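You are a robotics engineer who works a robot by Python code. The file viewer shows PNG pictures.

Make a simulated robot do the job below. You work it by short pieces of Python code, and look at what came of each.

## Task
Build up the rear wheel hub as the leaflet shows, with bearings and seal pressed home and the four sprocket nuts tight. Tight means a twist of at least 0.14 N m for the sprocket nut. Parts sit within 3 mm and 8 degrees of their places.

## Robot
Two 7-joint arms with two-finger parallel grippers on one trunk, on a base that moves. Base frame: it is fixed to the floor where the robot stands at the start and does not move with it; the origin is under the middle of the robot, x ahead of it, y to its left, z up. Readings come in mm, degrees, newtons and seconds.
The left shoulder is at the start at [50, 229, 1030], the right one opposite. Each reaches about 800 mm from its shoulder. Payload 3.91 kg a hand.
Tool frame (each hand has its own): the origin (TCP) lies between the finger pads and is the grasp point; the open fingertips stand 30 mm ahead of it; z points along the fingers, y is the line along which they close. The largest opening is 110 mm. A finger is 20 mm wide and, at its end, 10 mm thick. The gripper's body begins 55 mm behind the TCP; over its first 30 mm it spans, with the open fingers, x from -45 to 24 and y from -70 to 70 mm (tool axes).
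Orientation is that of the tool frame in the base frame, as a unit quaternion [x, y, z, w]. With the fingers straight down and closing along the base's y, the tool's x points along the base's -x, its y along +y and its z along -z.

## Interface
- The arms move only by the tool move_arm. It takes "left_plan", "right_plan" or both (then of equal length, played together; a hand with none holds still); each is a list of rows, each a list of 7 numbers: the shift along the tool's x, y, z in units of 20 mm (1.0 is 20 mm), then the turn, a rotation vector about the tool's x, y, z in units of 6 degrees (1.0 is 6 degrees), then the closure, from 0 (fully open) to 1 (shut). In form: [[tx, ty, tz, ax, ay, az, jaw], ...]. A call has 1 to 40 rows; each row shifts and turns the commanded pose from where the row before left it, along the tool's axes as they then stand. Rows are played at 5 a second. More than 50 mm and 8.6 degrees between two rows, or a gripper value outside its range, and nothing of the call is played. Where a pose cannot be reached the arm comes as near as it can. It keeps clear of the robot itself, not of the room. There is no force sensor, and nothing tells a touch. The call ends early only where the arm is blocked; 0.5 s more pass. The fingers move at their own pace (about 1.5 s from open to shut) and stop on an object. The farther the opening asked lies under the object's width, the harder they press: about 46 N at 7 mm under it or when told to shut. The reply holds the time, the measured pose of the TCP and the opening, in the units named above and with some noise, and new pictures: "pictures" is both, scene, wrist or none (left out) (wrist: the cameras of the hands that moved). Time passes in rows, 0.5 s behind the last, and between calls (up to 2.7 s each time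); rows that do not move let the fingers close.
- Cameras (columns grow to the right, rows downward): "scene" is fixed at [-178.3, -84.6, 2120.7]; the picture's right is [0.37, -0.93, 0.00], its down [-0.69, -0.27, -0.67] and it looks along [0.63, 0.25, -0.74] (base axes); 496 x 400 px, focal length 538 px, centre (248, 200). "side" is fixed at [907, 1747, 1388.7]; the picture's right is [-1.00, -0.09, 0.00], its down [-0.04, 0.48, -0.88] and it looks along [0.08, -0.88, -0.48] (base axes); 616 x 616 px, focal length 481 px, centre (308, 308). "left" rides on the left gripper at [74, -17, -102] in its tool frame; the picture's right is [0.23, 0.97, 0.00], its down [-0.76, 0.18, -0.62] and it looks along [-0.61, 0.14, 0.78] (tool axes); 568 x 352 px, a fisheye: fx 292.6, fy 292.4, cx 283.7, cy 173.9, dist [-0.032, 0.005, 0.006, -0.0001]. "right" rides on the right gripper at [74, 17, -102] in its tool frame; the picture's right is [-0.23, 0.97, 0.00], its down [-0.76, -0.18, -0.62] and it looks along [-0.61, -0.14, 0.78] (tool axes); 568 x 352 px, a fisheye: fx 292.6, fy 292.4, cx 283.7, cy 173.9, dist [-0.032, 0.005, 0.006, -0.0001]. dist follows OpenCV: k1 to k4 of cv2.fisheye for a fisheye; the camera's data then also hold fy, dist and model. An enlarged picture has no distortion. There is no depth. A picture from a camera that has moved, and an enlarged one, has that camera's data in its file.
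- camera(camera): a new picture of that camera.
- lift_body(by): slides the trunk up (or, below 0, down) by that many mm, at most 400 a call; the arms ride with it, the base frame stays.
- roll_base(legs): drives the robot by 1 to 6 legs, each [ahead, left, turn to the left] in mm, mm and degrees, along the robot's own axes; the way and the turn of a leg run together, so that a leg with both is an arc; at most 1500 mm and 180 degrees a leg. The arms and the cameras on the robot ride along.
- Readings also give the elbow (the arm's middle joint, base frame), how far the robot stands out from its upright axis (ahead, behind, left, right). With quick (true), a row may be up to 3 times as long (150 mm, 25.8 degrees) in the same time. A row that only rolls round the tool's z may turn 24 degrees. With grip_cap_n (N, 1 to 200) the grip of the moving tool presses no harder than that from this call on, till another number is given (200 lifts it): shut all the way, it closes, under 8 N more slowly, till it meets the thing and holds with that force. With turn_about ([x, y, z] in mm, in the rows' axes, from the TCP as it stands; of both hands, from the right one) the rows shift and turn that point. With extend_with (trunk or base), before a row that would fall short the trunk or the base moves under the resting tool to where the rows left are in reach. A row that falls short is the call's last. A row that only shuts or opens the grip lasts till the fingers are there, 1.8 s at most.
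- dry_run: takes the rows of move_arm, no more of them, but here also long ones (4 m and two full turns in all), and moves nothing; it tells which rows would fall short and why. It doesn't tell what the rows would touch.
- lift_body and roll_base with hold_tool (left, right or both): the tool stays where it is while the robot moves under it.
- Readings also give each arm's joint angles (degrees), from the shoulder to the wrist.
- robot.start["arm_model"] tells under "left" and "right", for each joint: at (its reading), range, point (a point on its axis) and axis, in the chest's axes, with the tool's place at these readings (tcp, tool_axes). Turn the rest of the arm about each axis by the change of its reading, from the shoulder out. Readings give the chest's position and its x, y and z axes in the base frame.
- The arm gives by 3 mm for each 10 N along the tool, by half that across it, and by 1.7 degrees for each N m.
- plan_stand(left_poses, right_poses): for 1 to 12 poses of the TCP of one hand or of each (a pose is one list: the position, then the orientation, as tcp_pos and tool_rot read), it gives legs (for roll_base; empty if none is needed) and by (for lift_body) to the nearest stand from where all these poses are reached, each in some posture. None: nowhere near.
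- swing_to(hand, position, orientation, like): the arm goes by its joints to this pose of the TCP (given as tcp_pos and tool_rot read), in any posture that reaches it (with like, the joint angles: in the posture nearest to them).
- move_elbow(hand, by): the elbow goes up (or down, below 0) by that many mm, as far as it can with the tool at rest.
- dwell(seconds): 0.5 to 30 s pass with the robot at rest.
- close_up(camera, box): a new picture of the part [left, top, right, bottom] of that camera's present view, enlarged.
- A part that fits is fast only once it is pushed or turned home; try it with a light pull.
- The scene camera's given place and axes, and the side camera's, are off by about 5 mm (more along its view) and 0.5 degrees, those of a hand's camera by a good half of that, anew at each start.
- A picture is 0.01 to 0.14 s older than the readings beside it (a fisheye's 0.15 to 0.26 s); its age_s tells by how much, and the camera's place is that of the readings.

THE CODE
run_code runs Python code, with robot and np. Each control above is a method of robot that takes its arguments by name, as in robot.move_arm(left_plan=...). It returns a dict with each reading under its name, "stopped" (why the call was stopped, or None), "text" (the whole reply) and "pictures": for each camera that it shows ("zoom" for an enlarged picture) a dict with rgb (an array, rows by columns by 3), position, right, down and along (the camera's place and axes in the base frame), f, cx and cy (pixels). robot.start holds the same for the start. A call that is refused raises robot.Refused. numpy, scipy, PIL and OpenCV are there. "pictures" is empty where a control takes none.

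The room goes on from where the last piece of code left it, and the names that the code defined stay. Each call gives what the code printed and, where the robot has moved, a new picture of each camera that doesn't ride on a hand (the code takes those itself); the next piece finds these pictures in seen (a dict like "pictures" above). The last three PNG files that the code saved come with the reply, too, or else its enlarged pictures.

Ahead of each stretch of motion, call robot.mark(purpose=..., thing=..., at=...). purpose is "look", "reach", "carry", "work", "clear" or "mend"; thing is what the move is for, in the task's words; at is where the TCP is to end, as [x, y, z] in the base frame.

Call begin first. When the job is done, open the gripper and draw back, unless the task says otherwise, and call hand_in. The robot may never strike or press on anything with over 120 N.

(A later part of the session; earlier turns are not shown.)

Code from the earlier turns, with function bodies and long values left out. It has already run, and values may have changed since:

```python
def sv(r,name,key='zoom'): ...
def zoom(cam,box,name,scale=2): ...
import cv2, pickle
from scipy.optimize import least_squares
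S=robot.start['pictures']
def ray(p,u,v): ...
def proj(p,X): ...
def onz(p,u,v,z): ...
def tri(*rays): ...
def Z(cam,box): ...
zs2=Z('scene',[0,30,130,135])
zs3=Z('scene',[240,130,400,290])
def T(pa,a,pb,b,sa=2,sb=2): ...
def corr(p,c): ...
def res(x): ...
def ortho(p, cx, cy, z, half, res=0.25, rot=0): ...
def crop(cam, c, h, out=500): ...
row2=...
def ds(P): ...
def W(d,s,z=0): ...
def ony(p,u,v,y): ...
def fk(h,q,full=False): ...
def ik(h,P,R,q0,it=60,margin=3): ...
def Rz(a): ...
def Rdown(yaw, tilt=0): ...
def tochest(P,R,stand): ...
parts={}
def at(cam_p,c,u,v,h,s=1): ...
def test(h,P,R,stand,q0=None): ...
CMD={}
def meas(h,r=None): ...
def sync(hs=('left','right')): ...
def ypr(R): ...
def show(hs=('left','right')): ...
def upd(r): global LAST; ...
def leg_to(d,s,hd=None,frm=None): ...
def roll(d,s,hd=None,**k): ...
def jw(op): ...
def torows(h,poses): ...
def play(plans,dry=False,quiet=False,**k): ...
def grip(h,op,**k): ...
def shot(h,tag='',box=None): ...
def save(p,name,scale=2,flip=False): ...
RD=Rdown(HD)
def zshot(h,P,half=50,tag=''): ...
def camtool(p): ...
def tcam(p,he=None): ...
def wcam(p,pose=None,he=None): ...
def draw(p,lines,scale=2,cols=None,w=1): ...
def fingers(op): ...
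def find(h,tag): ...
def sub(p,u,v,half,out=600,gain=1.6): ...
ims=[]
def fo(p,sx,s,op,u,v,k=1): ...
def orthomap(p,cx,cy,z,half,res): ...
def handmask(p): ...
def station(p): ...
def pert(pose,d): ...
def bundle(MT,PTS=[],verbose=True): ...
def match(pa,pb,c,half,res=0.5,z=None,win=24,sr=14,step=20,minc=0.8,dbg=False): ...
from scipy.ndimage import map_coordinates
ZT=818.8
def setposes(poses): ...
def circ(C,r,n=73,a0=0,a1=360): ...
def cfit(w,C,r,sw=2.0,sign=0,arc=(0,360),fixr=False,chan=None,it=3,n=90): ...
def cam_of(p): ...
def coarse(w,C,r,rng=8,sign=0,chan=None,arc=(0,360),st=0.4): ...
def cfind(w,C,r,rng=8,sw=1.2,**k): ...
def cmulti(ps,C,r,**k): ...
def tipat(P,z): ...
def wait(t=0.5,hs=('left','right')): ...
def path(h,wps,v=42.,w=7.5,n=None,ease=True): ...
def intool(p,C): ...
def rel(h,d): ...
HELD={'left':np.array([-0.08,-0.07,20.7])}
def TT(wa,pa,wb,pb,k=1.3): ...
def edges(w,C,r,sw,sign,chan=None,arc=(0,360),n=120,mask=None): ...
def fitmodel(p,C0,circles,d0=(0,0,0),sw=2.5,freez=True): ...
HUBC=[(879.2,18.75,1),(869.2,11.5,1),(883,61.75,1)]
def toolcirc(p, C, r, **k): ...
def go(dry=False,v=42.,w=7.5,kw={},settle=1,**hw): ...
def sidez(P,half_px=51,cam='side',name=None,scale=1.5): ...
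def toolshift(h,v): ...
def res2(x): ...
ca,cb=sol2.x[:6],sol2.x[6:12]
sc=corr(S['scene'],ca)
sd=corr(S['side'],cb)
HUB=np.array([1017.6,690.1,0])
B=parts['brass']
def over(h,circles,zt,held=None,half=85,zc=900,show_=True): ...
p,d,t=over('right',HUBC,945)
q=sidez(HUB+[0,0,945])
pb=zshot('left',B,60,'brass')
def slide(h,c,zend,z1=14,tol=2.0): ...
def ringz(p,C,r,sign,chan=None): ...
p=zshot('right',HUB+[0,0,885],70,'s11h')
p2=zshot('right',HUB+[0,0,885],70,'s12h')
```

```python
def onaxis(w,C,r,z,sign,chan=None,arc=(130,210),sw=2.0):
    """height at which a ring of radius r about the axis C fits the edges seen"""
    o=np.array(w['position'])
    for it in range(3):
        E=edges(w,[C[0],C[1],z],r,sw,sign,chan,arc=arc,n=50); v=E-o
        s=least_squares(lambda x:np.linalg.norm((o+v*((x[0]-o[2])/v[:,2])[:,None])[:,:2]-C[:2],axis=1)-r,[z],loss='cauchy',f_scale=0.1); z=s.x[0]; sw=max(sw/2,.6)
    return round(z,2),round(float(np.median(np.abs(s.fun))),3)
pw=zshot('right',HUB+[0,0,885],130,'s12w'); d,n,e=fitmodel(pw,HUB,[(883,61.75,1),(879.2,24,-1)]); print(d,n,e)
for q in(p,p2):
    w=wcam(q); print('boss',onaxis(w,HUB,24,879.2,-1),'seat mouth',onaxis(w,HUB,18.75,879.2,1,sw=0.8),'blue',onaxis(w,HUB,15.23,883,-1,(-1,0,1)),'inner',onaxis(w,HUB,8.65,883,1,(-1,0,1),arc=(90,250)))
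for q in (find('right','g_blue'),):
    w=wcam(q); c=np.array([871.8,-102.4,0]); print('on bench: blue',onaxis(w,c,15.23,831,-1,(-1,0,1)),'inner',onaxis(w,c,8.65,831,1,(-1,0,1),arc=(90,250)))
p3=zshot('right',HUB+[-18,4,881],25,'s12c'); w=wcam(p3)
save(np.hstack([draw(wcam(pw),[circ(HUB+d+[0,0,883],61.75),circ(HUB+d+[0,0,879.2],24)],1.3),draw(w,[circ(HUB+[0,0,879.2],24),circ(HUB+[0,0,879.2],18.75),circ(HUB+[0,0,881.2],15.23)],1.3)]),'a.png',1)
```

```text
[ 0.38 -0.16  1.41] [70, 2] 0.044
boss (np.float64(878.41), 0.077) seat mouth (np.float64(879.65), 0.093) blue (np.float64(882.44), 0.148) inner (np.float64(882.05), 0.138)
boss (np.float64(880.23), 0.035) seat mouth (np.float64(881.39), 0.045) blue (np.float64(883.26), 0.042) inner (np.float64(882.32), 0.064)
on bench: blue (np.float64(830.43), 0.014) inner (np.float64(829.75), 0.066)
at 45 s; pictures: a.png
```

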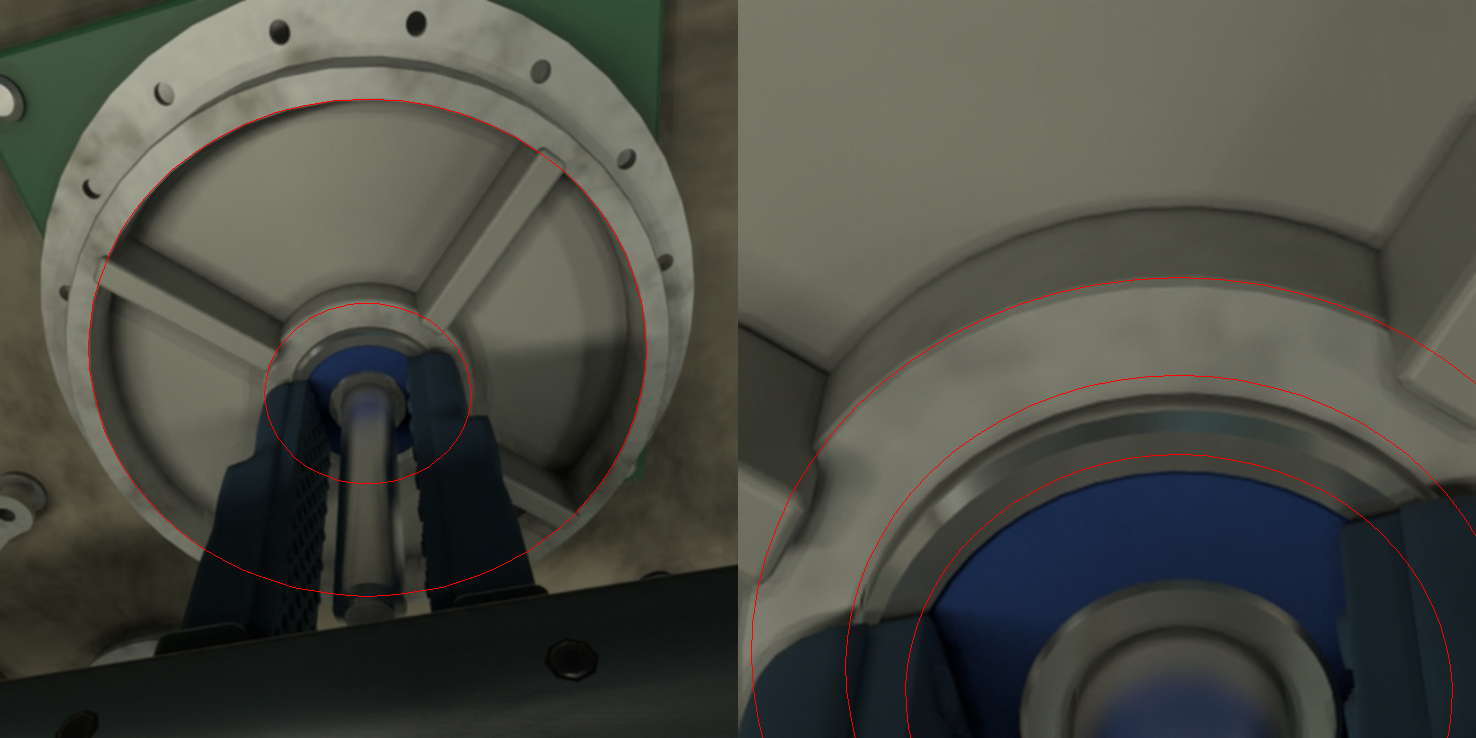

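```python
go(right=[(rel('right',[0,0,-6]),None,None,3)])
q=zshot('right',HUB+[0,0,885],70,'s13h'); w=wcam(q); print('boss',onaxis(w,HUB,24,880,-1),'seat mouth',onaxis(w,HUB,18.75,881,1,sw=0.8),'blue',onaxis(w,HUB,15.23,883,-1,(-1,0,1)))
```

```text
t 45.6 stopped None base [664.4, 732.4, -12.6] ds [497.16 854.79] chest [662.9, 732.2, 1134.2]
  right [1017.6  689.9  912.7] (-11.8, array([0.4, 0.1])) open 21.0 q [90.7, 10.0, -96.6, 104.9, -91.2, 83.5, -85.8] meas-cmd [ 0.85 -0.38 21.3 ]
boss (np.float64(880.31), 0.041) seat mouth (np.float64(881.45), 0.067) blue (np.float64(883.32), 0.073)
at 46 s; pictures: scene, side, 191_zoom.png
```

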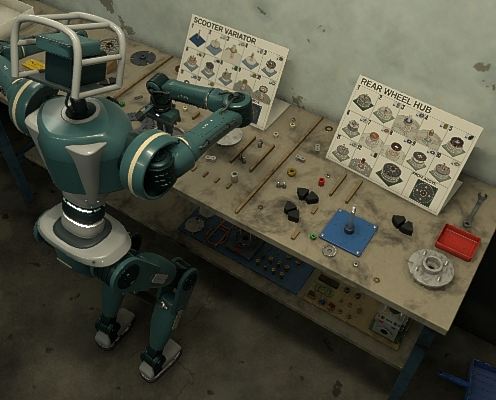

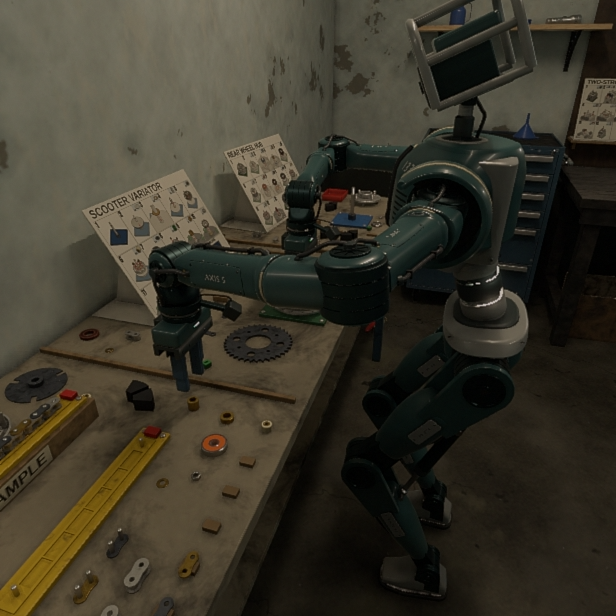

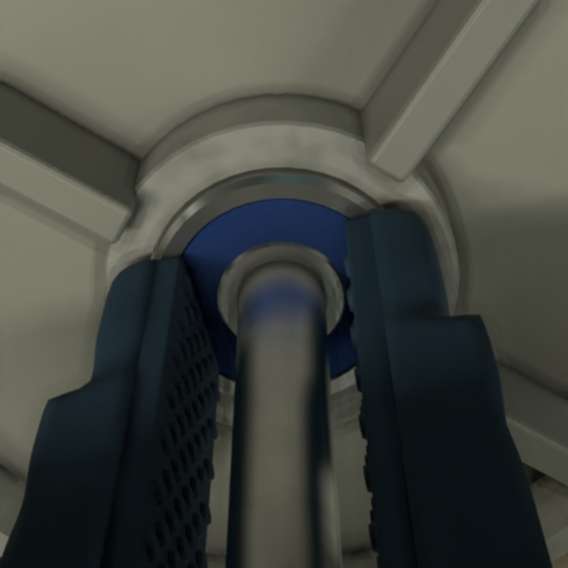

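```python
robot.mark(purpose='work',thing='blue bearing (light pull)',at=[1017.3,690,915])
P=CMD['right'][0].copy()
go(right=[([P[0],P[1],913.5],None,None,10)],settle=0)
grip('right',42,quiet=True)
go(right=[([P[0],P[1],908.3],None,None,3)],settle=0)
grip('right',0,grip_cap_n=10)
go(right=[([P[0],P[1],914.5],None,None,2)])
q=zshot('right',HUB+[0,0,885],70,'s14h'); w=wcam(q); print('boss',onaxis(w,HUB,24,880,-1),'seat mouth',onaxis(w,HUB,18.75,880,1,sw=0.8),'blue',onaxis(w,HUB,15.23,882.5,-1,(-1,0,1)))
```

```text
t 46.6 stopped None base [664.4, 732.5, -12.6] ds [497.14 854.89] chest [666.1, 732.4, 1134.3]
  right [1018.   690.8  914.7] (-11.8, array([0.1, 0.1])) open 20.9 q [91.0, 10.2, -96.3, 105.2, -90.7, 83.7, -85.7] meas-cmd [1.25 0.52 1.2 ]
t 48.1 stopped None base [664.4, 732.5, -12.6] ds [497.14 854.89] chest [666.2, 732.3, 1134.7]
  right [1018.   690.2  909.1] (-11.8, array([0.4, 0.1])) open 41.8 q [90.6, 10.0, -96.7, 105.1, -91.4, 83.4, -85.5] meas-cmd [ 1.25 -0.08  0.8 ]
t 48.9 stopped None base [664.4, 732.5, -12.6] ds [497.14 854.89] chest [666.1, 732.4, 1134.6]
  right [1017.4  690.   910.4] (-12.1, array([0.3, 0.2])) open 36.5 q [90.6, 10.1, -96.7, 105.3, -91.4, 83.4, -85.2] meas-cmd [ 0.65 -0.28  2.1 ]
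t 50.4 stopped None base [664.4, 732.5, -12.6] ds [497.14 854.89] chest [666.2, 732.4, 1134.6]
  right [1017.   689.9  913.2] (-12.1, array([0.3, 0.2])) open 24.8 q [91.0, 10.2, -96.3, 105.5, -90.9, 83.7, -85.1] meas-cmd [ 0.25 -0.38 -1.3 ]
boss (np.float64(878.01), 0.066) seat mouth (np.float64(879.11), 0.052) blue (np.float64(881.05), 0.037)
at 51 s; pictures: scene, side, 199_zoom.png
```

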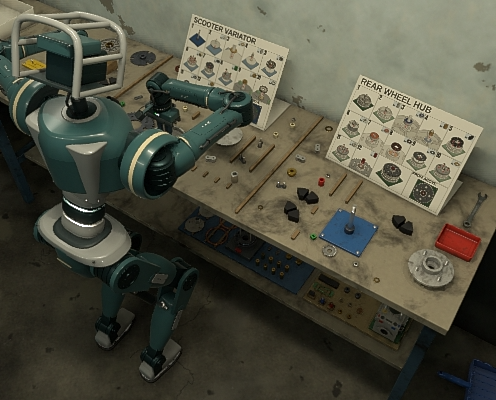

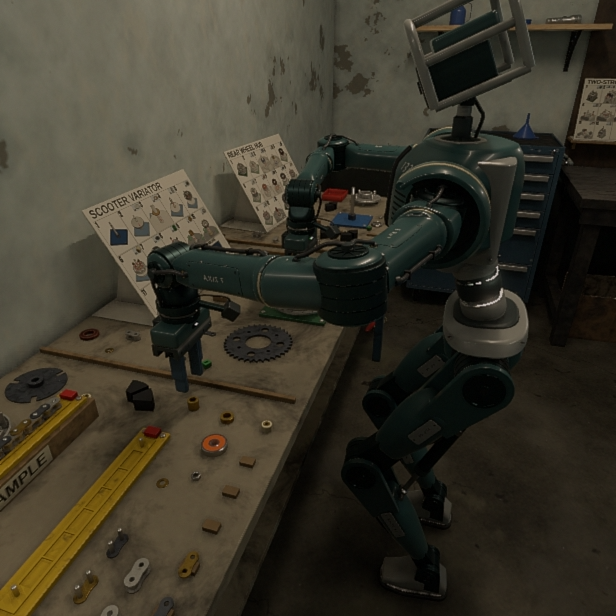

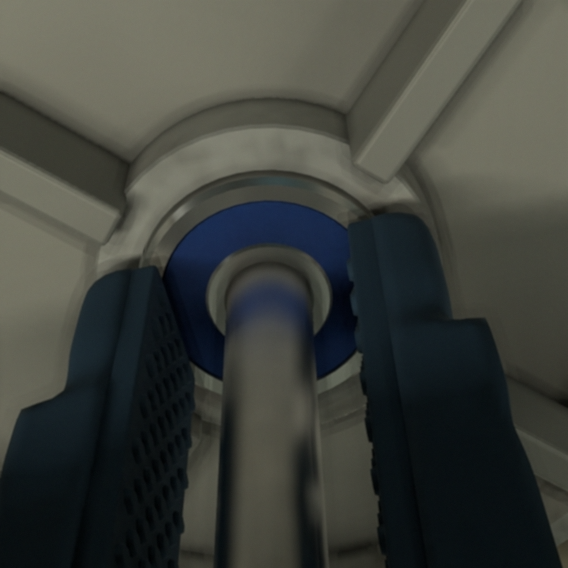

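```python
a_=crop('scene',(457.5,144),14,800); b_=crop('scene',(353,127),12,800)
save(np.hstack([a_,b_]),'a.png',1)
D3=parts['D3']; ims=[]
for p in (find('left','s0b'),find('right','s0t'),find('right','s0b'),find('left','s1z')):
    o=ortho(wcam(p),D3[0],D3[1],843,55,0.2); ims.append(np.clip(o*2.2,0,255).astype(np.uint8))
row2=[np.clip(crop('scene',proj(sc,parts[k]-[0,0,12])[0],16,550)*2.0,0,255).astype(np.uint8) for k in('D1','D2','D3')]+[np.clip(crop('side',proj(sd,parts['D4']-[0,0,12])[0],26,550)*2.5,0,255).astype(np.uint8)]
save(np.vstack([np.hstack(ims),np.hstack(row2)]),'b.png',0.8)
pD=zshot('left',parts['D4'],60,'D4'); save(np.clip(pD['rgb']*2.,0,255).astype(np.uint8),'c.png',1.3)
```

```text
Traceback (most recent call last):
  File "code46", line 2, in <module>
    a_=crop('scene',(457.5,144),14,800); b_=crop('scene',(353,127),12,800)
  File "code8", line 5, in crop
    p=Z(cam,[c[0]-W/12,c[1]-H/12,c[0]+W/12,c[1]+H/12])
  File "code6", line 35, in Z
    return robot.close_up(camera=cam,box=box)['pictures']['zoom']
           ~~~~~~~~~~~~~~^^^^^^^^^^^^^^^^^^^^
Refused: 498.8333333333333 is not a number from 0 to 496
at 51 s; pictures: none, as the robot has not moved
```

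```python
def crop(cam,c,h,out=500):
    W_,H=(496,400) if cam=='scene' else (616,616); cx=float(np.clip(c[0],W_/12,W_-W_/12-.01)); cy=float(np.clip(c[1],H/12,H-H/12-.01))
    p=Z(cam,[cx-W_/12,cy-H/12,cx+W_/12,cy+H/12]); base=S[cam]; k=p['f']/base['f']
    return sub(p,(c[0]-base['cx'])*k+p['cx'],(c[1]-base['cy'])*k+p['cy'],h*k,out,1)['rgb']
a_=crop('scene',(457,139),14,800); b_=crop('scene',(353,123),12,800)
save(np.hstack([a_,b_]),'a.png',1)
D3=parts['D3']; ims=[]
for p in (find('left','s0b'),find('right','s0t'),find('right','s0b'),find('left','s1z')):
    o=ortho(wcam(p),D3[0],D3[1],843,55,0.2); ims.append(np.clip(o*2.2,0,255).astype(np.uint8))
row2=[np.clip(crop('scene',proj(sc,parts[k]-[0,0,12])[0],16,550)*2.0,0,255).astype(np.uint8) for k in('D1','D2','D3')]+[np.clip(crop('side',proj(sd,parts['D4']-[0,0,12])[0],26,550)*2.5,0,255).astype(np.uint8)]
save(np.vstack([np.hstack(ims),np.hstack(row2)]),'b.png',0.8)
pD=zshot('left',parts['D4'],60,'D4'); save(np.clip(pD['rgb']*2.,0,255).astype(np.uint8),'c.png',1.3)
```

```text
at 51 s; pictures: a.png, b.png, c.png
```

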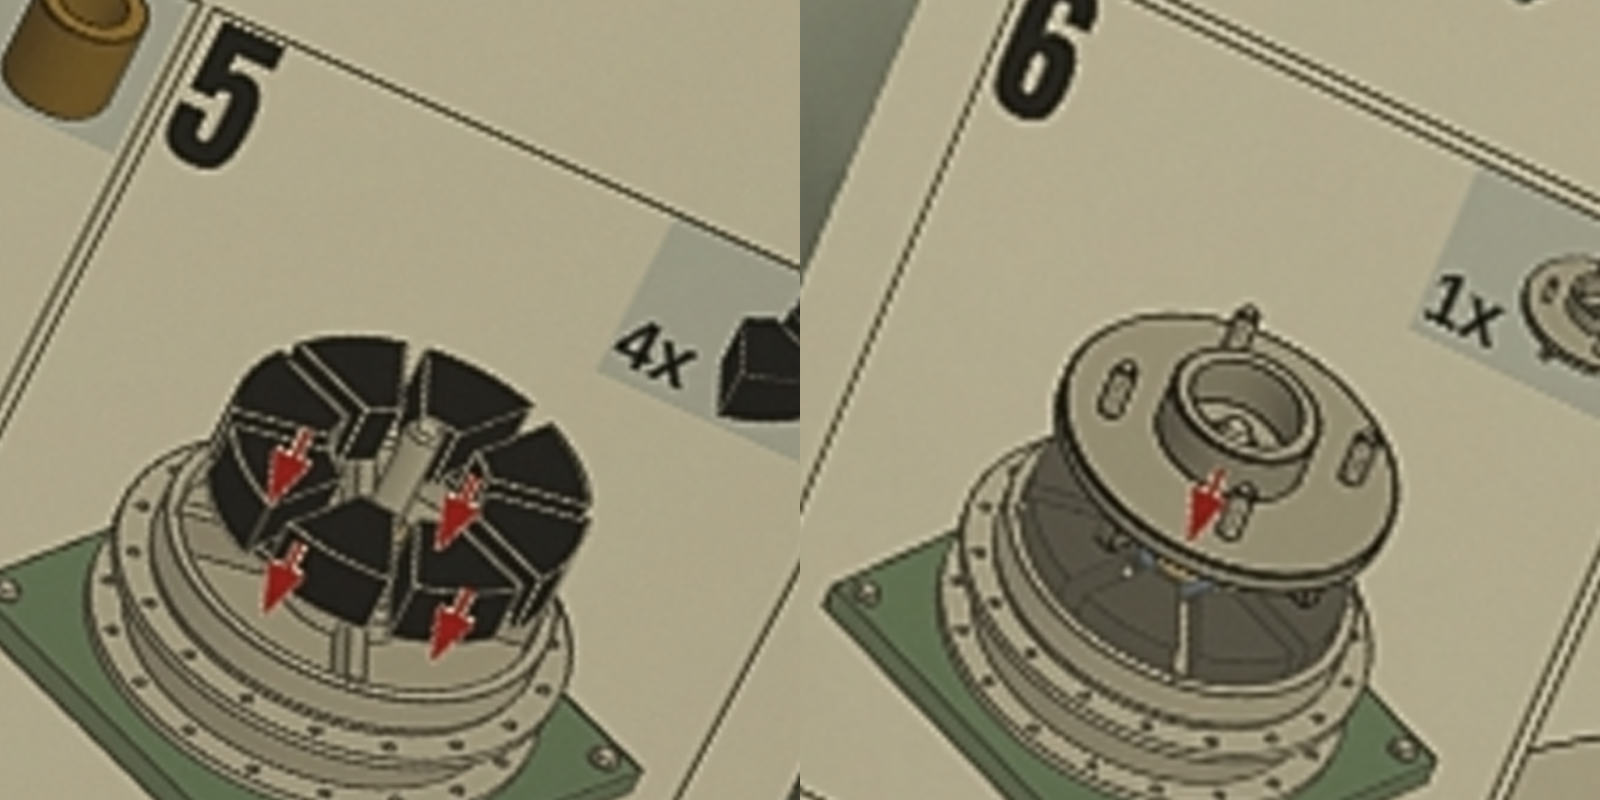

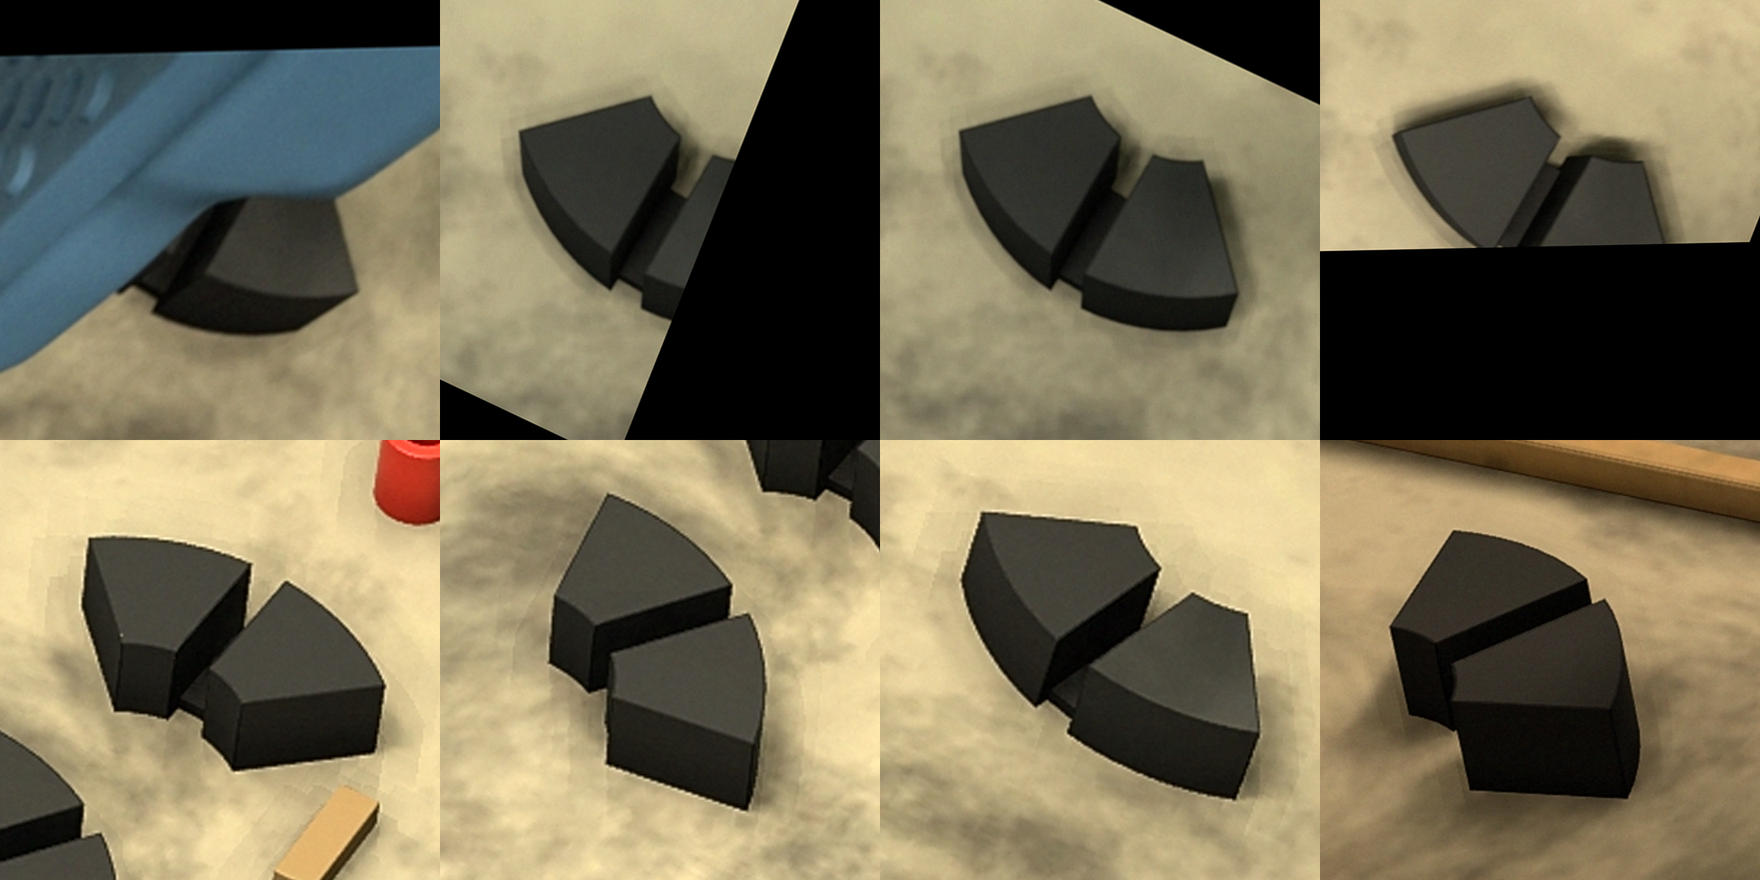

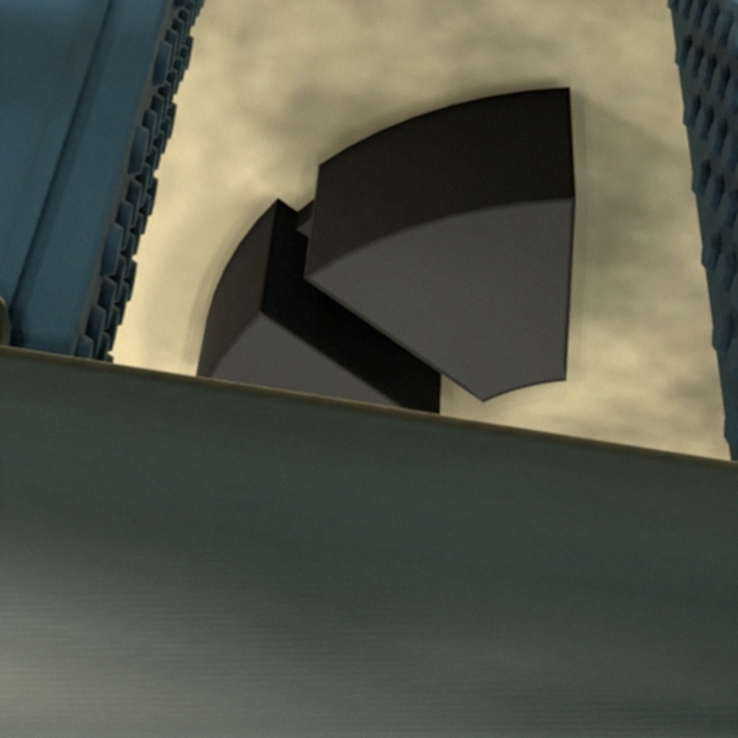

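```python
def dmodel(ri=26.8,ro=61.,off=3.8,sl=4.8):
    """outlines of the two top faces; x is the outward direction"""
    out=[]
    for s in(1,-1):
        a0i,a0o=np.arcsin(sl/ri),np.arcsin(sl/ro); a1i=np.pi/4-np.arcsin(off/ri); a1o=np.pi/4-np.arcsin(off/ro)
        pol=lambda r,a:np.stack([r*np.cos(a),s*r*np.sin(a),0*a],-1)
        o=pol(ro,np.linspace(a0o,a1o,24)); i=pol(ri,np.linspace(a1i,a0i,8))
        out+= [o,np.linspace(o[-1],i[0],22),i,np.linspace(i[-1],o[0],22)]
    return out
def place(L,x): return [l@Rz(x[3]).T+np.array(x[:3]) for l in L]
def edgefit(w,model,x0,free=(0,1,3),sw=3.,mask=None,gamma=True,it=5,placef=place,floor=0.25):
    im=w['rgb'].astype(np.float32).mean(2); im=cv2.GaussianBlur(np.log(im+8) if gamma else im,(0,0),1.0); H,W_=im.shape; x=np.array(x0,float); free=list(free)
    for k in range(it):
        Ls=placef(model,x); Q=[];N=[];idx=[]; n0=0
        for L in Ls:
            uv=proj(w,L); tg=np.gradient(uv,axis=0); nn=np.stack([-tg[:,1],tg[:,0]],1); nn/=np.linalg.norm(nn,axis=1)[:,None]+1e-9
            px=w['f']/((L.mean(0)-w['position'])@w['along']); t=np.linspace(-1,1,41)*max(sw*px,2.5)
            pts=uv[:,None]+nn[:,None]*t[None,:,None]; v=map_coordinates(im,[pts[...,1],pts[...,0]],order=1,mode='nearest'); g=np.abs(np.gradient(v,axis=1))/(t[1]-t[0])
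            gs=g*(1-0.5*(t/t[-1])**2); j=gs[:,1:-1].argmax(1)+1; i=np.arange(len(L)); st=g[i,j]
            off=np.clip(0.5*(g[i,j-1]-g[i,j+1])/(g[i,j-1]-2*st+g[i,j+1]-1e-9),-1,1); e=uv+nn*(t[j]+off*(t[1]-t[0]))[:,None]
            ok=(st>0.012)&(e[:,0]>3)&(e[:,0]<W_-4)&(e[:,1]>3)&(e[:,1]<H-4)&(j>1)&(j<39); ok[[0,-1]]=False
            if mask is not None: ok&=mask[np.clip(e[:,1],0,H-1).astype(int),np.clip(e[:,0],0,W_-1).astype(int)]==0
            Q.append(e[ok]);N.append(nn[ok]/px);idx.append(n0+i[ok]); n0+=len(L)
        Q,N,idx=np.vstack(Q),np.vstack(N),np.concatenate(idx)
        def f(z):
            y=x.copy(); y[free]=z; return ((proj(w,np.vstack(placef(model,y))[idx])-Q)*N).sum(1)
        s=least_squares(f,x[free],loss='cauchy',f_scale=max(sw/6,0.08)); x[free]=s.x; sw=max(sw*0.55,floor*2)
    return x,len(idx),round(float(np.median(np.abs(s.fun))),3)
def dguess(Pc,th,z=843): return np.r_[np.array(Pc[:2])-42*np.array([np.cos(np.radians(th)),np.sin(np.radians(th))]),z,th]
p=find('right','s0b'); w=wcam(p)
x,n,e=edgefit(w,dmodel(),dguess(parts['D3'],151),sw=4); print(x,n,e)
pf=lambda m,y: place(dmodel(*y[4:8]),y)
x2,n,e=edgefit(w,None,np.r_[x,26.8,61,3.8,4.8],free=(0,1,3,4,5,6,7),sw=1,placef=pf); print(x2,n,e)
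for q in (find('left','s1z'),find('left','s0b'),find('right','s0t'),find('right','s1z')): print(edgefit(wcam(q),dmodel(*x2[4:]),x2[:4],sw=1.5,mask=handmask(q)))
ims=[]; w['rgb']=np.clip(w['rgb']*2.,0,255).astype(np.uint8); ims.append(draw(w,place(dmodel(*x2[4:]),x2),1))
for k,zz in(('D1',zs3),('D2',zs3),('D4',zs2)):
    ims.append(cv2.resize(np.clip(ortho(corr(zz,ca),*parts[k][:2],843,55,0.2)*2.,0,255).astype(np.uint8),(568,568)))
save(np.vstack([np.hstack(ims[:2]),np.hstack(ims[2:])]),'a.png',1)
```

```text
[1010.31 -158.55  843.    145.1 ] 93 0.208
code48:6: RuntimeWarning: invalid value encountered in arcsin
  a0i,a0o=np.arcsin(sl/ri),np.arcsin(sl/ro); a1i=np.pi/4-np.arcsin(off/ri); a1o=np.pi/4-np.arcsin(off/ro)
[1006.84 -156.63  843.    144.82   23.     57.31    1.03    4.9 ] 95 0.088
(array([1011.03, -154.51,  843.  ,  149.6 ]), 47, 0.101)
numpy/_core/fromnumeric.py:3860: RuntimeWarning: Mean of empty slice.
  return _methods._mean(a, axis=axis, dtype=dtype,
numpy/_core/_methods.py:144: RuntimeWarning: invalid value encountered in scalar divide
  ret = ret.dtype.type(ret / rcount)
(array([1006.84, -156.63,  843.  ,  144.82]), 0, nan)
(array([1009.48, -154.66,  843.  ,  148.72]), 68, 0.224)
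(array([1003.19, -152.45,  843.  ,  146.18]), 50, 0.334)
at 51 s; pictures: a.png
```

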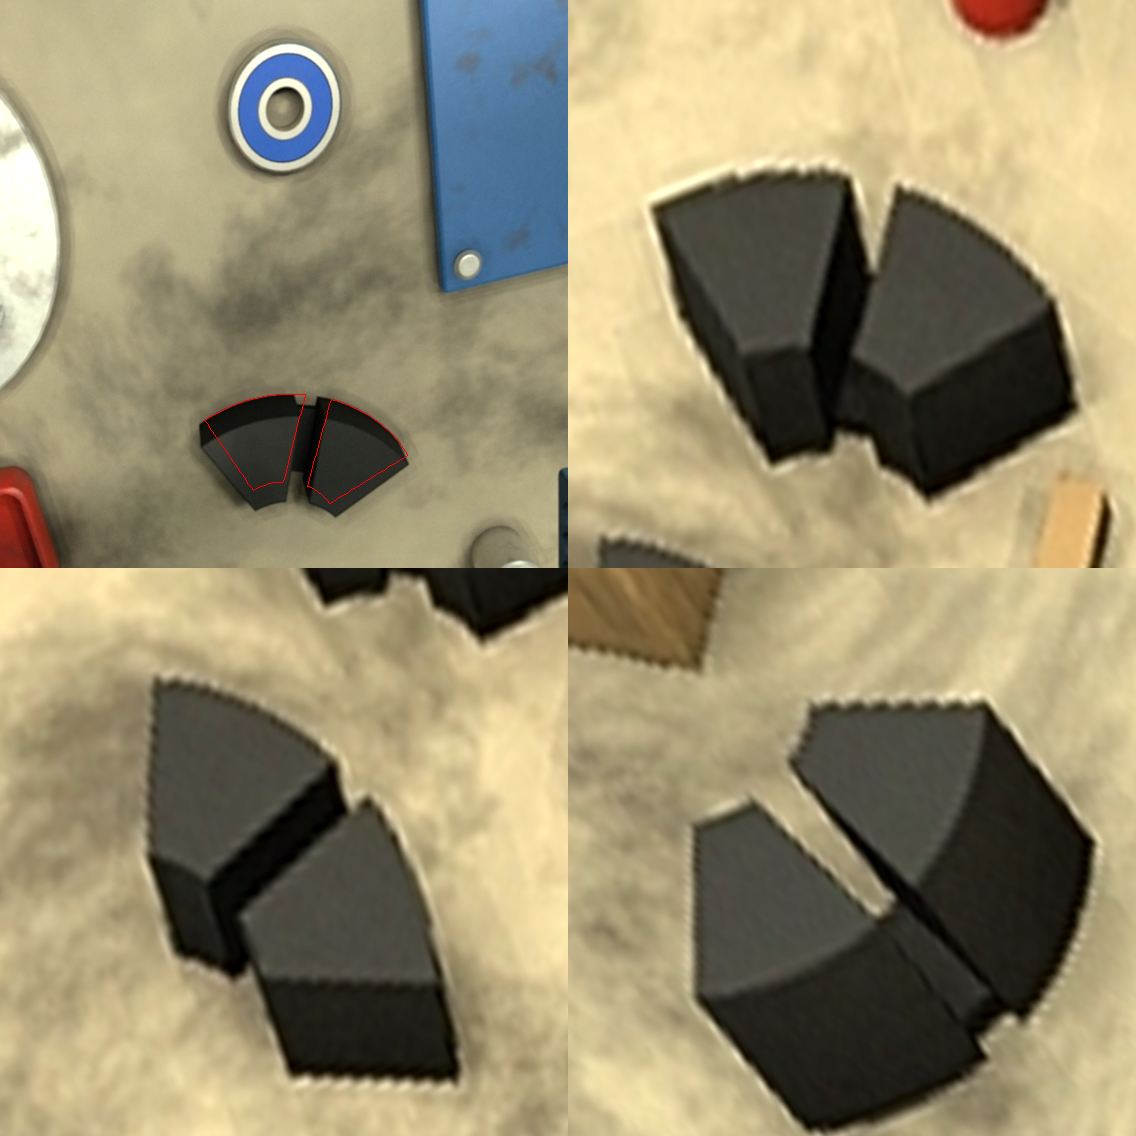

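```python
def dfrom(c,A,G,k,c0,z=843):
    a,g=[np.array([c[0]-(p[1]-c0)*k,c[1]-(p[0]-c0)*k]) for p in(A,G)]; m=(a+g)/2; t=(g-a)/np.linalg.norm(g-a); n=np.array([-t[1],t[0]])
    return np.r_[m-45.7*n,z,np.degrees(np.arctan2(n[1],n[0]))]
DP={}
p=find('right','s0b'); w=wcam(p)
x=dfrom(parts['D3'],(358,293),(79,130),.25,220); print(x)
x,n,e=edgefit(w,dmodel(),x,sw=1.5); print(x,n,e)
x2,n,e=edgefit(w,None,np.r_[x,26.8,61,3.8,4.8],free=(0,1,3,4,5,6,7),sw=1,placef=pf); print(x2,n,e)
for q in (find('left','s1z'),find('right','s0t'),find('right','s1z')): print(edgefit(wcam(q),dmodel(*x2[4:]),x2[:4],sw=1.5,mask=handmask(q)))
DP['D3']=x2[:4]
def bright(w,g=2.): w=dict(w); w['rgb']=np.clip(w['rgb']*g,0,255).astype(np.uint8); return w
u,v=proj(w,parts['D3'])[0]; ims=[draw(sub(w,u,v,140,568,2),place(dmodel(*x2[4:]),x2),1)]
for k,zz,A,G in(('D1',zs3,(86,206),(482,303)),('D2',zs3,(157,111),(440,416)),('D4',zs2,(419,135),(131,432))):
    x=dfrom(parts[k],A,G,110/568,284); w=corr(zz,ca); x,n,e=edgefit(w,dmodel(),x,sw=1.5); print(k,x,n,e); DP[k]=x
    u,v=proj(w,parts[k])[0]; ims.append(draw(sub(w,u,v,60,568,2),place(dmodel(),x),1))
save(np.vstack([np.hstack(ims[:2]),np.hstack(ims[2:])]),'a.png',1)
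```

```text
[1018.69 -159.22  843.    149.71]
[1018.77 -159.31  843.    149.68] 136 0.064
[1019.46 -159.44  843.    149.96   27.53   61.69    4.16    4.74] 135 0.056
(array([1019.47, -159.85,  843.  ,  149.16]), 98, 0.092)
(array([1019.5 , -159.35,  843.  ,  150.02]), 94, 0.072)
(array([1018.87, -159.35,  843.  ,  149.69]), 83, 0.129)
D1 [945.27 181.31 843.   -13.55] 136 0.161
D2 [874.28 225.93 843.   -46.97] 136 0.231
D4 [1301.3  1115.69  843.   -134.51] 136 0.132
at 51 s; pictures: a.png
```

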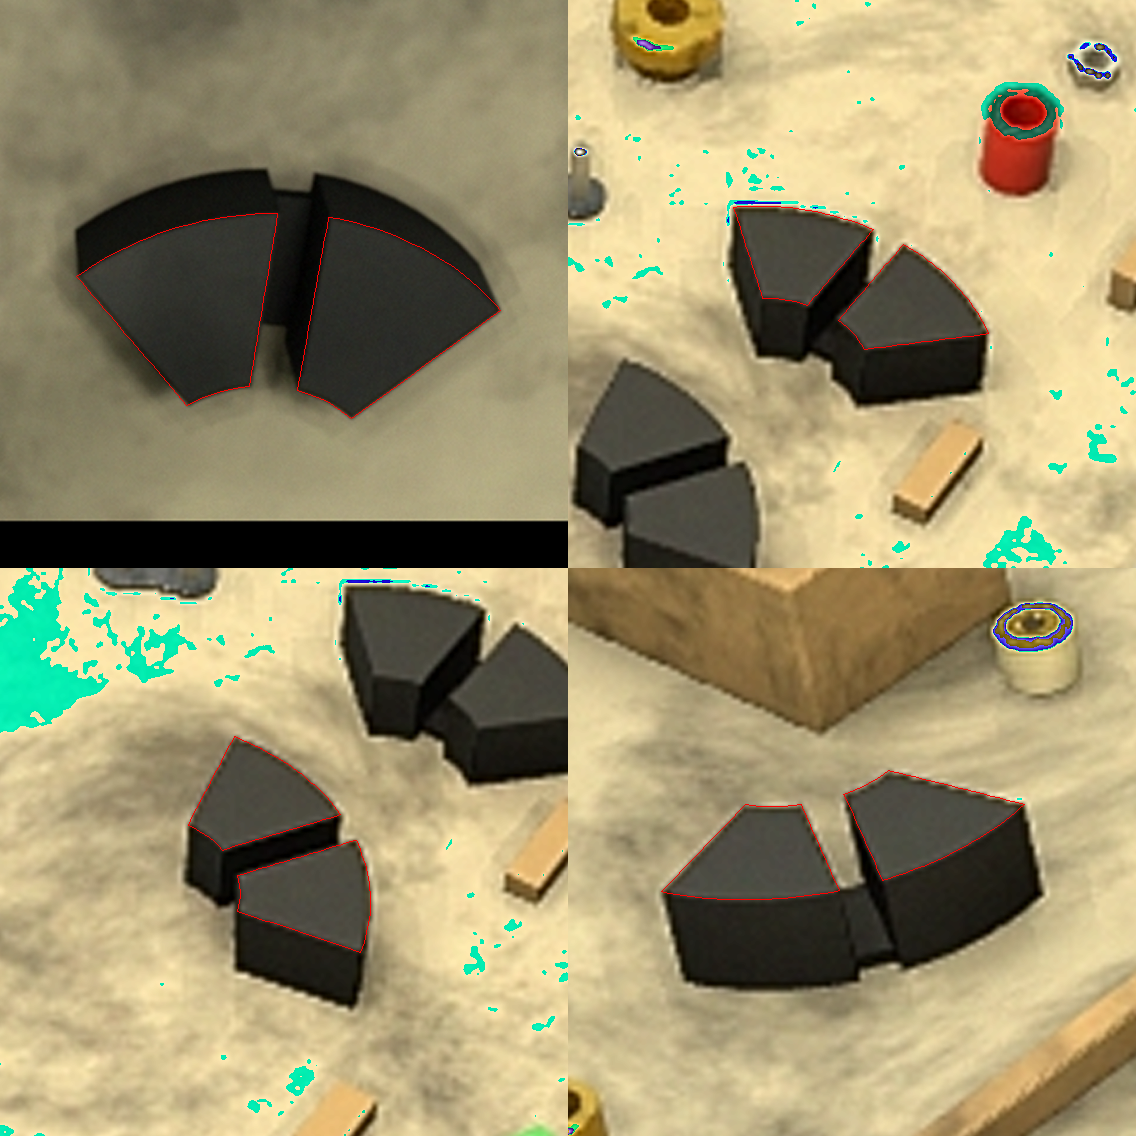

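```python
def sub(p,u,v,half,out=600,gain=1.6):
    k=out/(2*half); q=dict(p); M=np.array([[k,0,-(u-half)*k],[0,k,-(v-half)*k]])
    q['rgb']=np.clip(cv2.warpAffine(np.ascontiguousarray(p['rgb']),M,(out,out),flags=cv2.INTER_CUBIC)*float(gain),0,255).astype(np.uint8)
    q['f']=p['f']*k;q['cx']=(p['cx']-u+half)*k;q['cy']=(p['cy']-v+half)*k; return q
def uvec(a): return np.array([np.cos(np.radians(a)),np.sin(np.radians(a)),0])
def dgrasp(x,ztip): P=np.array([x[0],x[1],0])+43*uvec(x[3]); P[2]=ztip+30; return P
pb=zshot('left',B,60,'brass'); cB=cfind(wcam(pb),B,6.35,sign=1)[0]; print(cB,meas('left')[0])
dl=cB-meas('left')[0]
G1=dgrasp(DP['D1'],885); R1=Rdown(DP['D1'][3]-90)
wr=[(rel('right',[0,0,15]),None,56,8),(rel('right',[0,0,75]),None,None,25),(W(860,790,1005),Rdown(-25),None),(G1+[0,60,60],Rdown(-95),None),(G1,R1,None,30)]
wl=[(rel('left',[dl[0],dl[1],-15]),None,None,5),(rel('left',[dl[0],dl[1],860-meas('left')[0][2]]),None,None,5)]
go(dry=True,right=wr,left=wl)
robot.mark(purpose='reach',thing='brass sleeve (left), first rubber damper (right)',at=[float(cB[0]),float(cB[1]),860.])
go(right=wr,left=wl,kw=dict(grip_cap_n=200))
pb=zshot('left',B,60,'brass'); c,rr,e=cfind(wcam(pb),cB,6.38,sign=1); print(c,rr,e,intool(pb,c))
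pd=zshot('right',G1-[0,0,72],85,'D1'); x,n,e=edgefit(wcam(pd),dmodel(),DP['D1'],sw=3,mask=handmask(pd)); print(x,n,e)
save(np.hstack([pb['rgb'],draw(bright(wcam(pd)),place(dmodel(),x),1)]),'a.png',1.3)
```

```text
[1170.07 1093.49  839.39] [1170.3 1095.1  908.4]
every row is in reach
t 56.5 stopped None base [664.4, 732.5, -12.6] ds [497.14 854.89] chest [666.5, 732.1, 1136.2]
  right [986.6 170.8 914.2] (-103.6, array([0.2, 0.1])) open 55.6 q [86.7, 76.8, -91.6, 89.5, -90.4, 85.0, -76.2] meas-cmd [-0.47 -0.44 -0.8 ]
  left [1169.7 1093.8  860.9] (-11.8, array([-0.3,  0.3])) open 39.8 q [91.5, 78.2, -107.1, 95.5, 88.7, -74.7, 18.0] meas-cmd [-0.09  1.15 -0.7 ]
[1170.91 1093.79  839.39] 6.3266957018058285 0.005843256212005876 [-1.32  0.16 21.5 ]
[943.49 181.25 843.   -12.82] 133 0.085
at 57 s; pictures: scene, side, a.png
```

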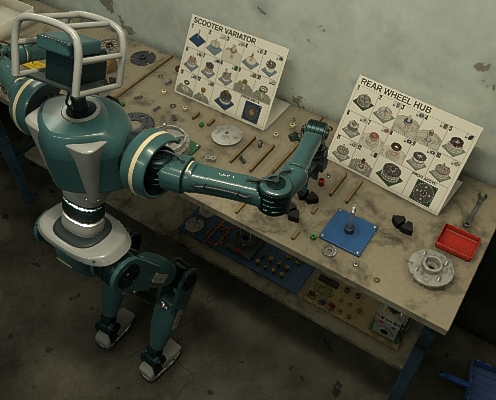

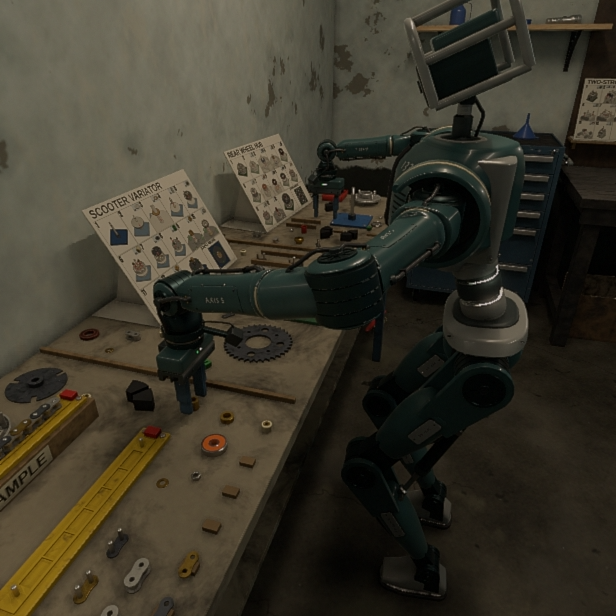

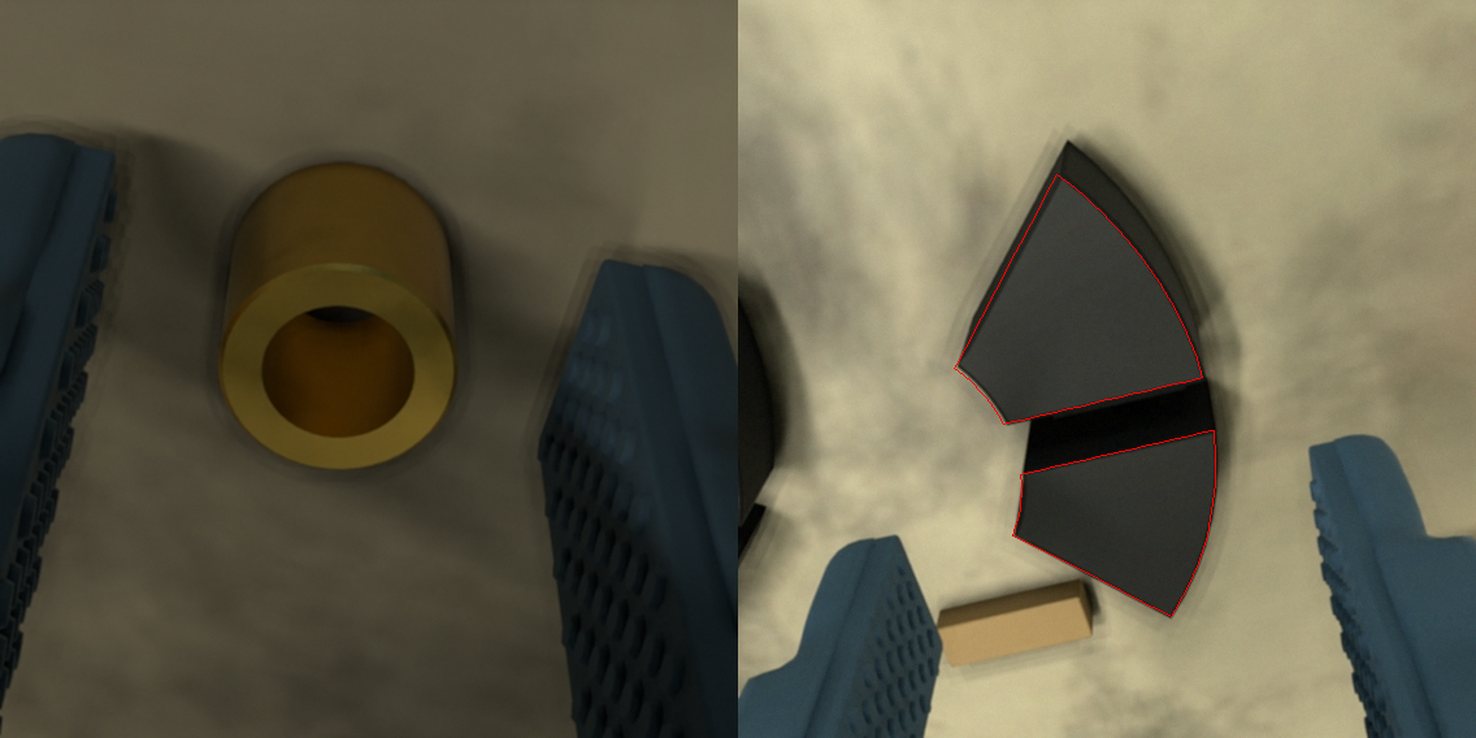

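```python
grip('left',0)
pb=zshot('left',B,50,'g_brass')
for z in (21.5,22.3): print('held',toolcirc(pb,[-1.5,0,z],6.38,sign=1,rng=3))
w=wcam(pd); m=handmask(pd)
x2,n,e=edgefit(w,None,np.r_[x,27.3,61,3.8,4.8],free=(0,1,3,4,5,6,7),sw=0.8,placef=pf,mask=m); print(x2,n,e)
# height: the bottom outline of the near block's outer and side faces
bot=[dmodel(*x2[4:])[i] for i in(0,1)]
xb,n,e=edgefit(w,bot,np.r_[x2[:2],ZT,x2[3]],free=(2,),sw=1.5,mask=m); print(xb,n,e)
save(draw(bright(w),place(dmodel(*x2[4:]),x2)+place(bot,xb),2),'a.png',1)
```

```text
t 57.3 stopped None base [664.4, 732.5, -12.6] ds [497.14 854.89] chest [666.5, 732.1, 1136.2]
  left [1169.8 1093.7  860.9] (-11.8, array([-0.3,  0.3])) open 18.3 q [91.5, 78.2, -107.0, 95.5, 88.7, -74.7, 18.1] meas-cmd [ 0.01  1.05 -0.7 ]
held (array([-1.41, -0.12, 21.5 ]), np.float64(6.343424069527633), 0.009243291532672782)
held (array([-1.89, -0.03, 22.3 ]), np.float64(6.385397047269996), 0.009303686990434379)
[944.02 181.14 843.   -12.84  26.72  60.55   3.39   4.78] 132 0.078
[944.02 181.14 816.06 -12.84] 41 0.228
at 57 s; pictures: scene, side, a.png
```

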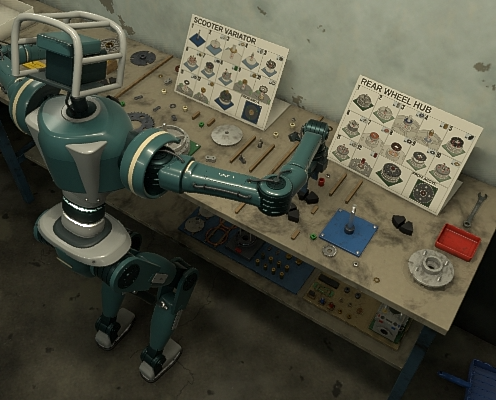

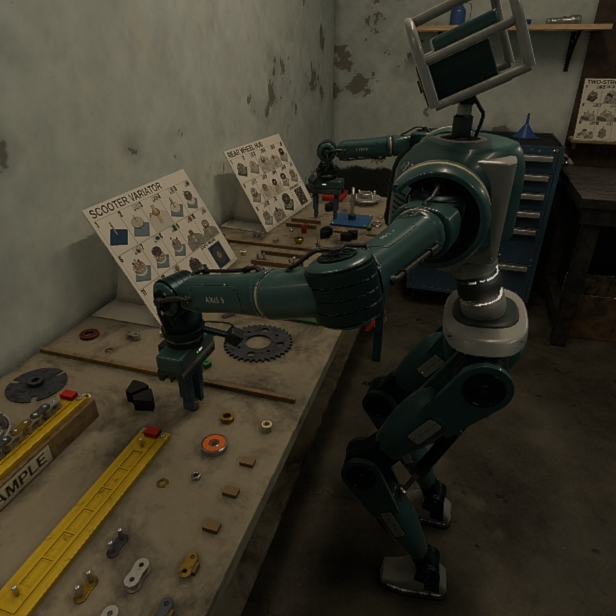

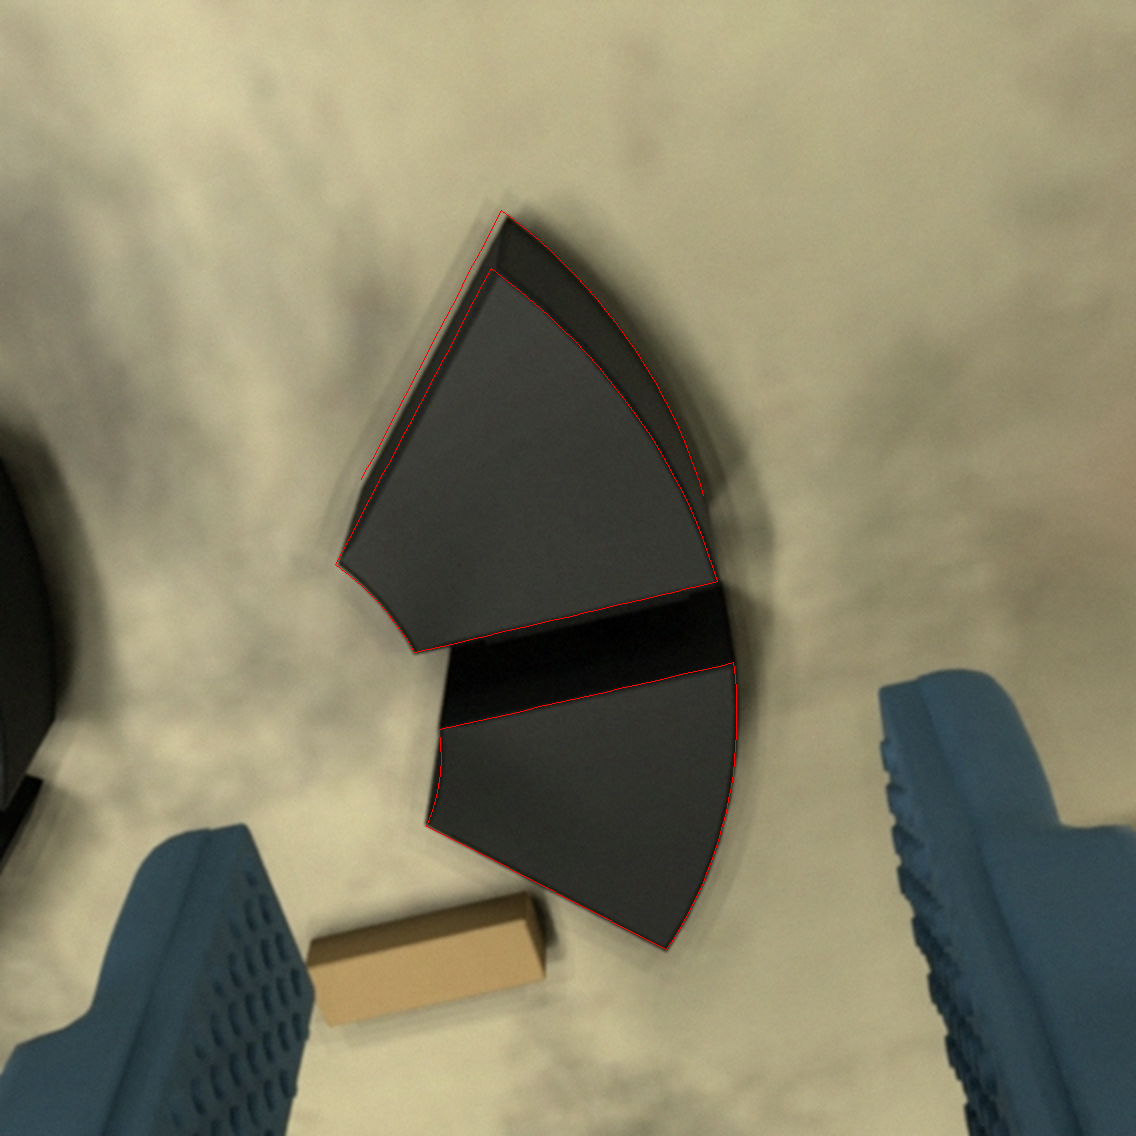

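```python
HELD['left']=np.array([-1.9,-0.03,22.3])
DM=dmodel(27,61,3.8,4.8)
x,n,e=edgefit(wcam(pd),DM,x2[:4],sw=0.8,mask=handmask(pd)); print(x,n,e); DP['D1']=x
def aim(h,P,R=None):
    """commanded pose that should bring the measured pose to P,R (keeps the present offset)"""
    Pm,Rm=meas(h); Pc,Rc=CMD[h]
    return (Pc+(np.array(P)-Pm), None if R is None else R@Rm.T@Rc)
Pr,Rr=aim('right',dgrasp(x,835.5),Rdown(x[3]-90))
Pl=HUB+[0,0,993.5]-RD@(HELD['left']*[1,1,0])
robot.mark(purpose='carry',thing='brass sleeve (right hand reaches for the first damper)',at=[1017.6,690.1,922])
go(left=[(rel('left',[0,-3,50]),None,None,25),(W(870,1060,1005),RD,None),(Pl+[0,10,20],RD,None),(Pl,RD,None,12)],
   right=[(Pr+[0,0,25],Rr,None,4),(Pr,Rr,None,4)])
HUBC2=[(883,61.75,1),(880.8,15.23,-1,(-1,0,1))]
p,d,t=over('left',HUBC2,945)
p2=zshot('left',meas('left')[0]+[0,0,-24],55,'held'); print('held',toolcirc(p2,HELD['left'],6.38,sign=1,rng=3))
q=sidez(HUB+[0,0,945]); pd=zshot('right',meas('right')[0]-[0,0,25],105,'D1'); x,n,e=edgefit(wcam(pd),DM,DP['D1'],sw=2,mask=handmask(pd)); print(x,n,e,intool(pd,dgrasp(x,813)))
save(np.hstack([sub(q,308,308,110,568,1.8)['rgb'],draw(wcam(p),[circ(HUB+d+[0,0,c[0]],c[1]) for c in HUBC2],1),draw(bright(wcam(pd)),place(DM,x)+place(DM[:2],np.r_[x[:2],ZT,x[3]]),1)]),'a.png',1)
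```

```text
[944.   181.74 843.   -13.77] 134 0.066
t 61.7 stopped None base [664.4, 732.5, -12.6] ds [497.14 854.89] chest [666.1, 731.3, 1135.1]
  left [1017.7  690.5  994.8] (-11.8, array([-0.3,  0.3])) open 18.3 q [106.5, 23.3, -97.5, 114.8, 103.7, -83.2, 90.4] meas-cmd [ 1.95 -0.03  1.3 ]
  right [986.7 171.4 865.6] (-103.6, array([-0.3,  0. ])) open 55.6 q [85.7, 75.3, -99.1, 88.2, -90.6, 77.1, -75.8] meas-cmd [ 0.36 -0.54 -0.9 ]
hub shift [ 1.45 -1.42 -3.27] [70, 100] 0.04 target in tool [-2.03 -1.68 53.05]
held (array([-1.97, -0.05, 22.3 ]), np.float64(6.384171385245844), 0.007136812323097708)
[944.61 180.63 843.   -12.81] 132 0.086 [-0.32  0.04 22.6 ]
at 62 s; pictures: scene, side, a.png
```

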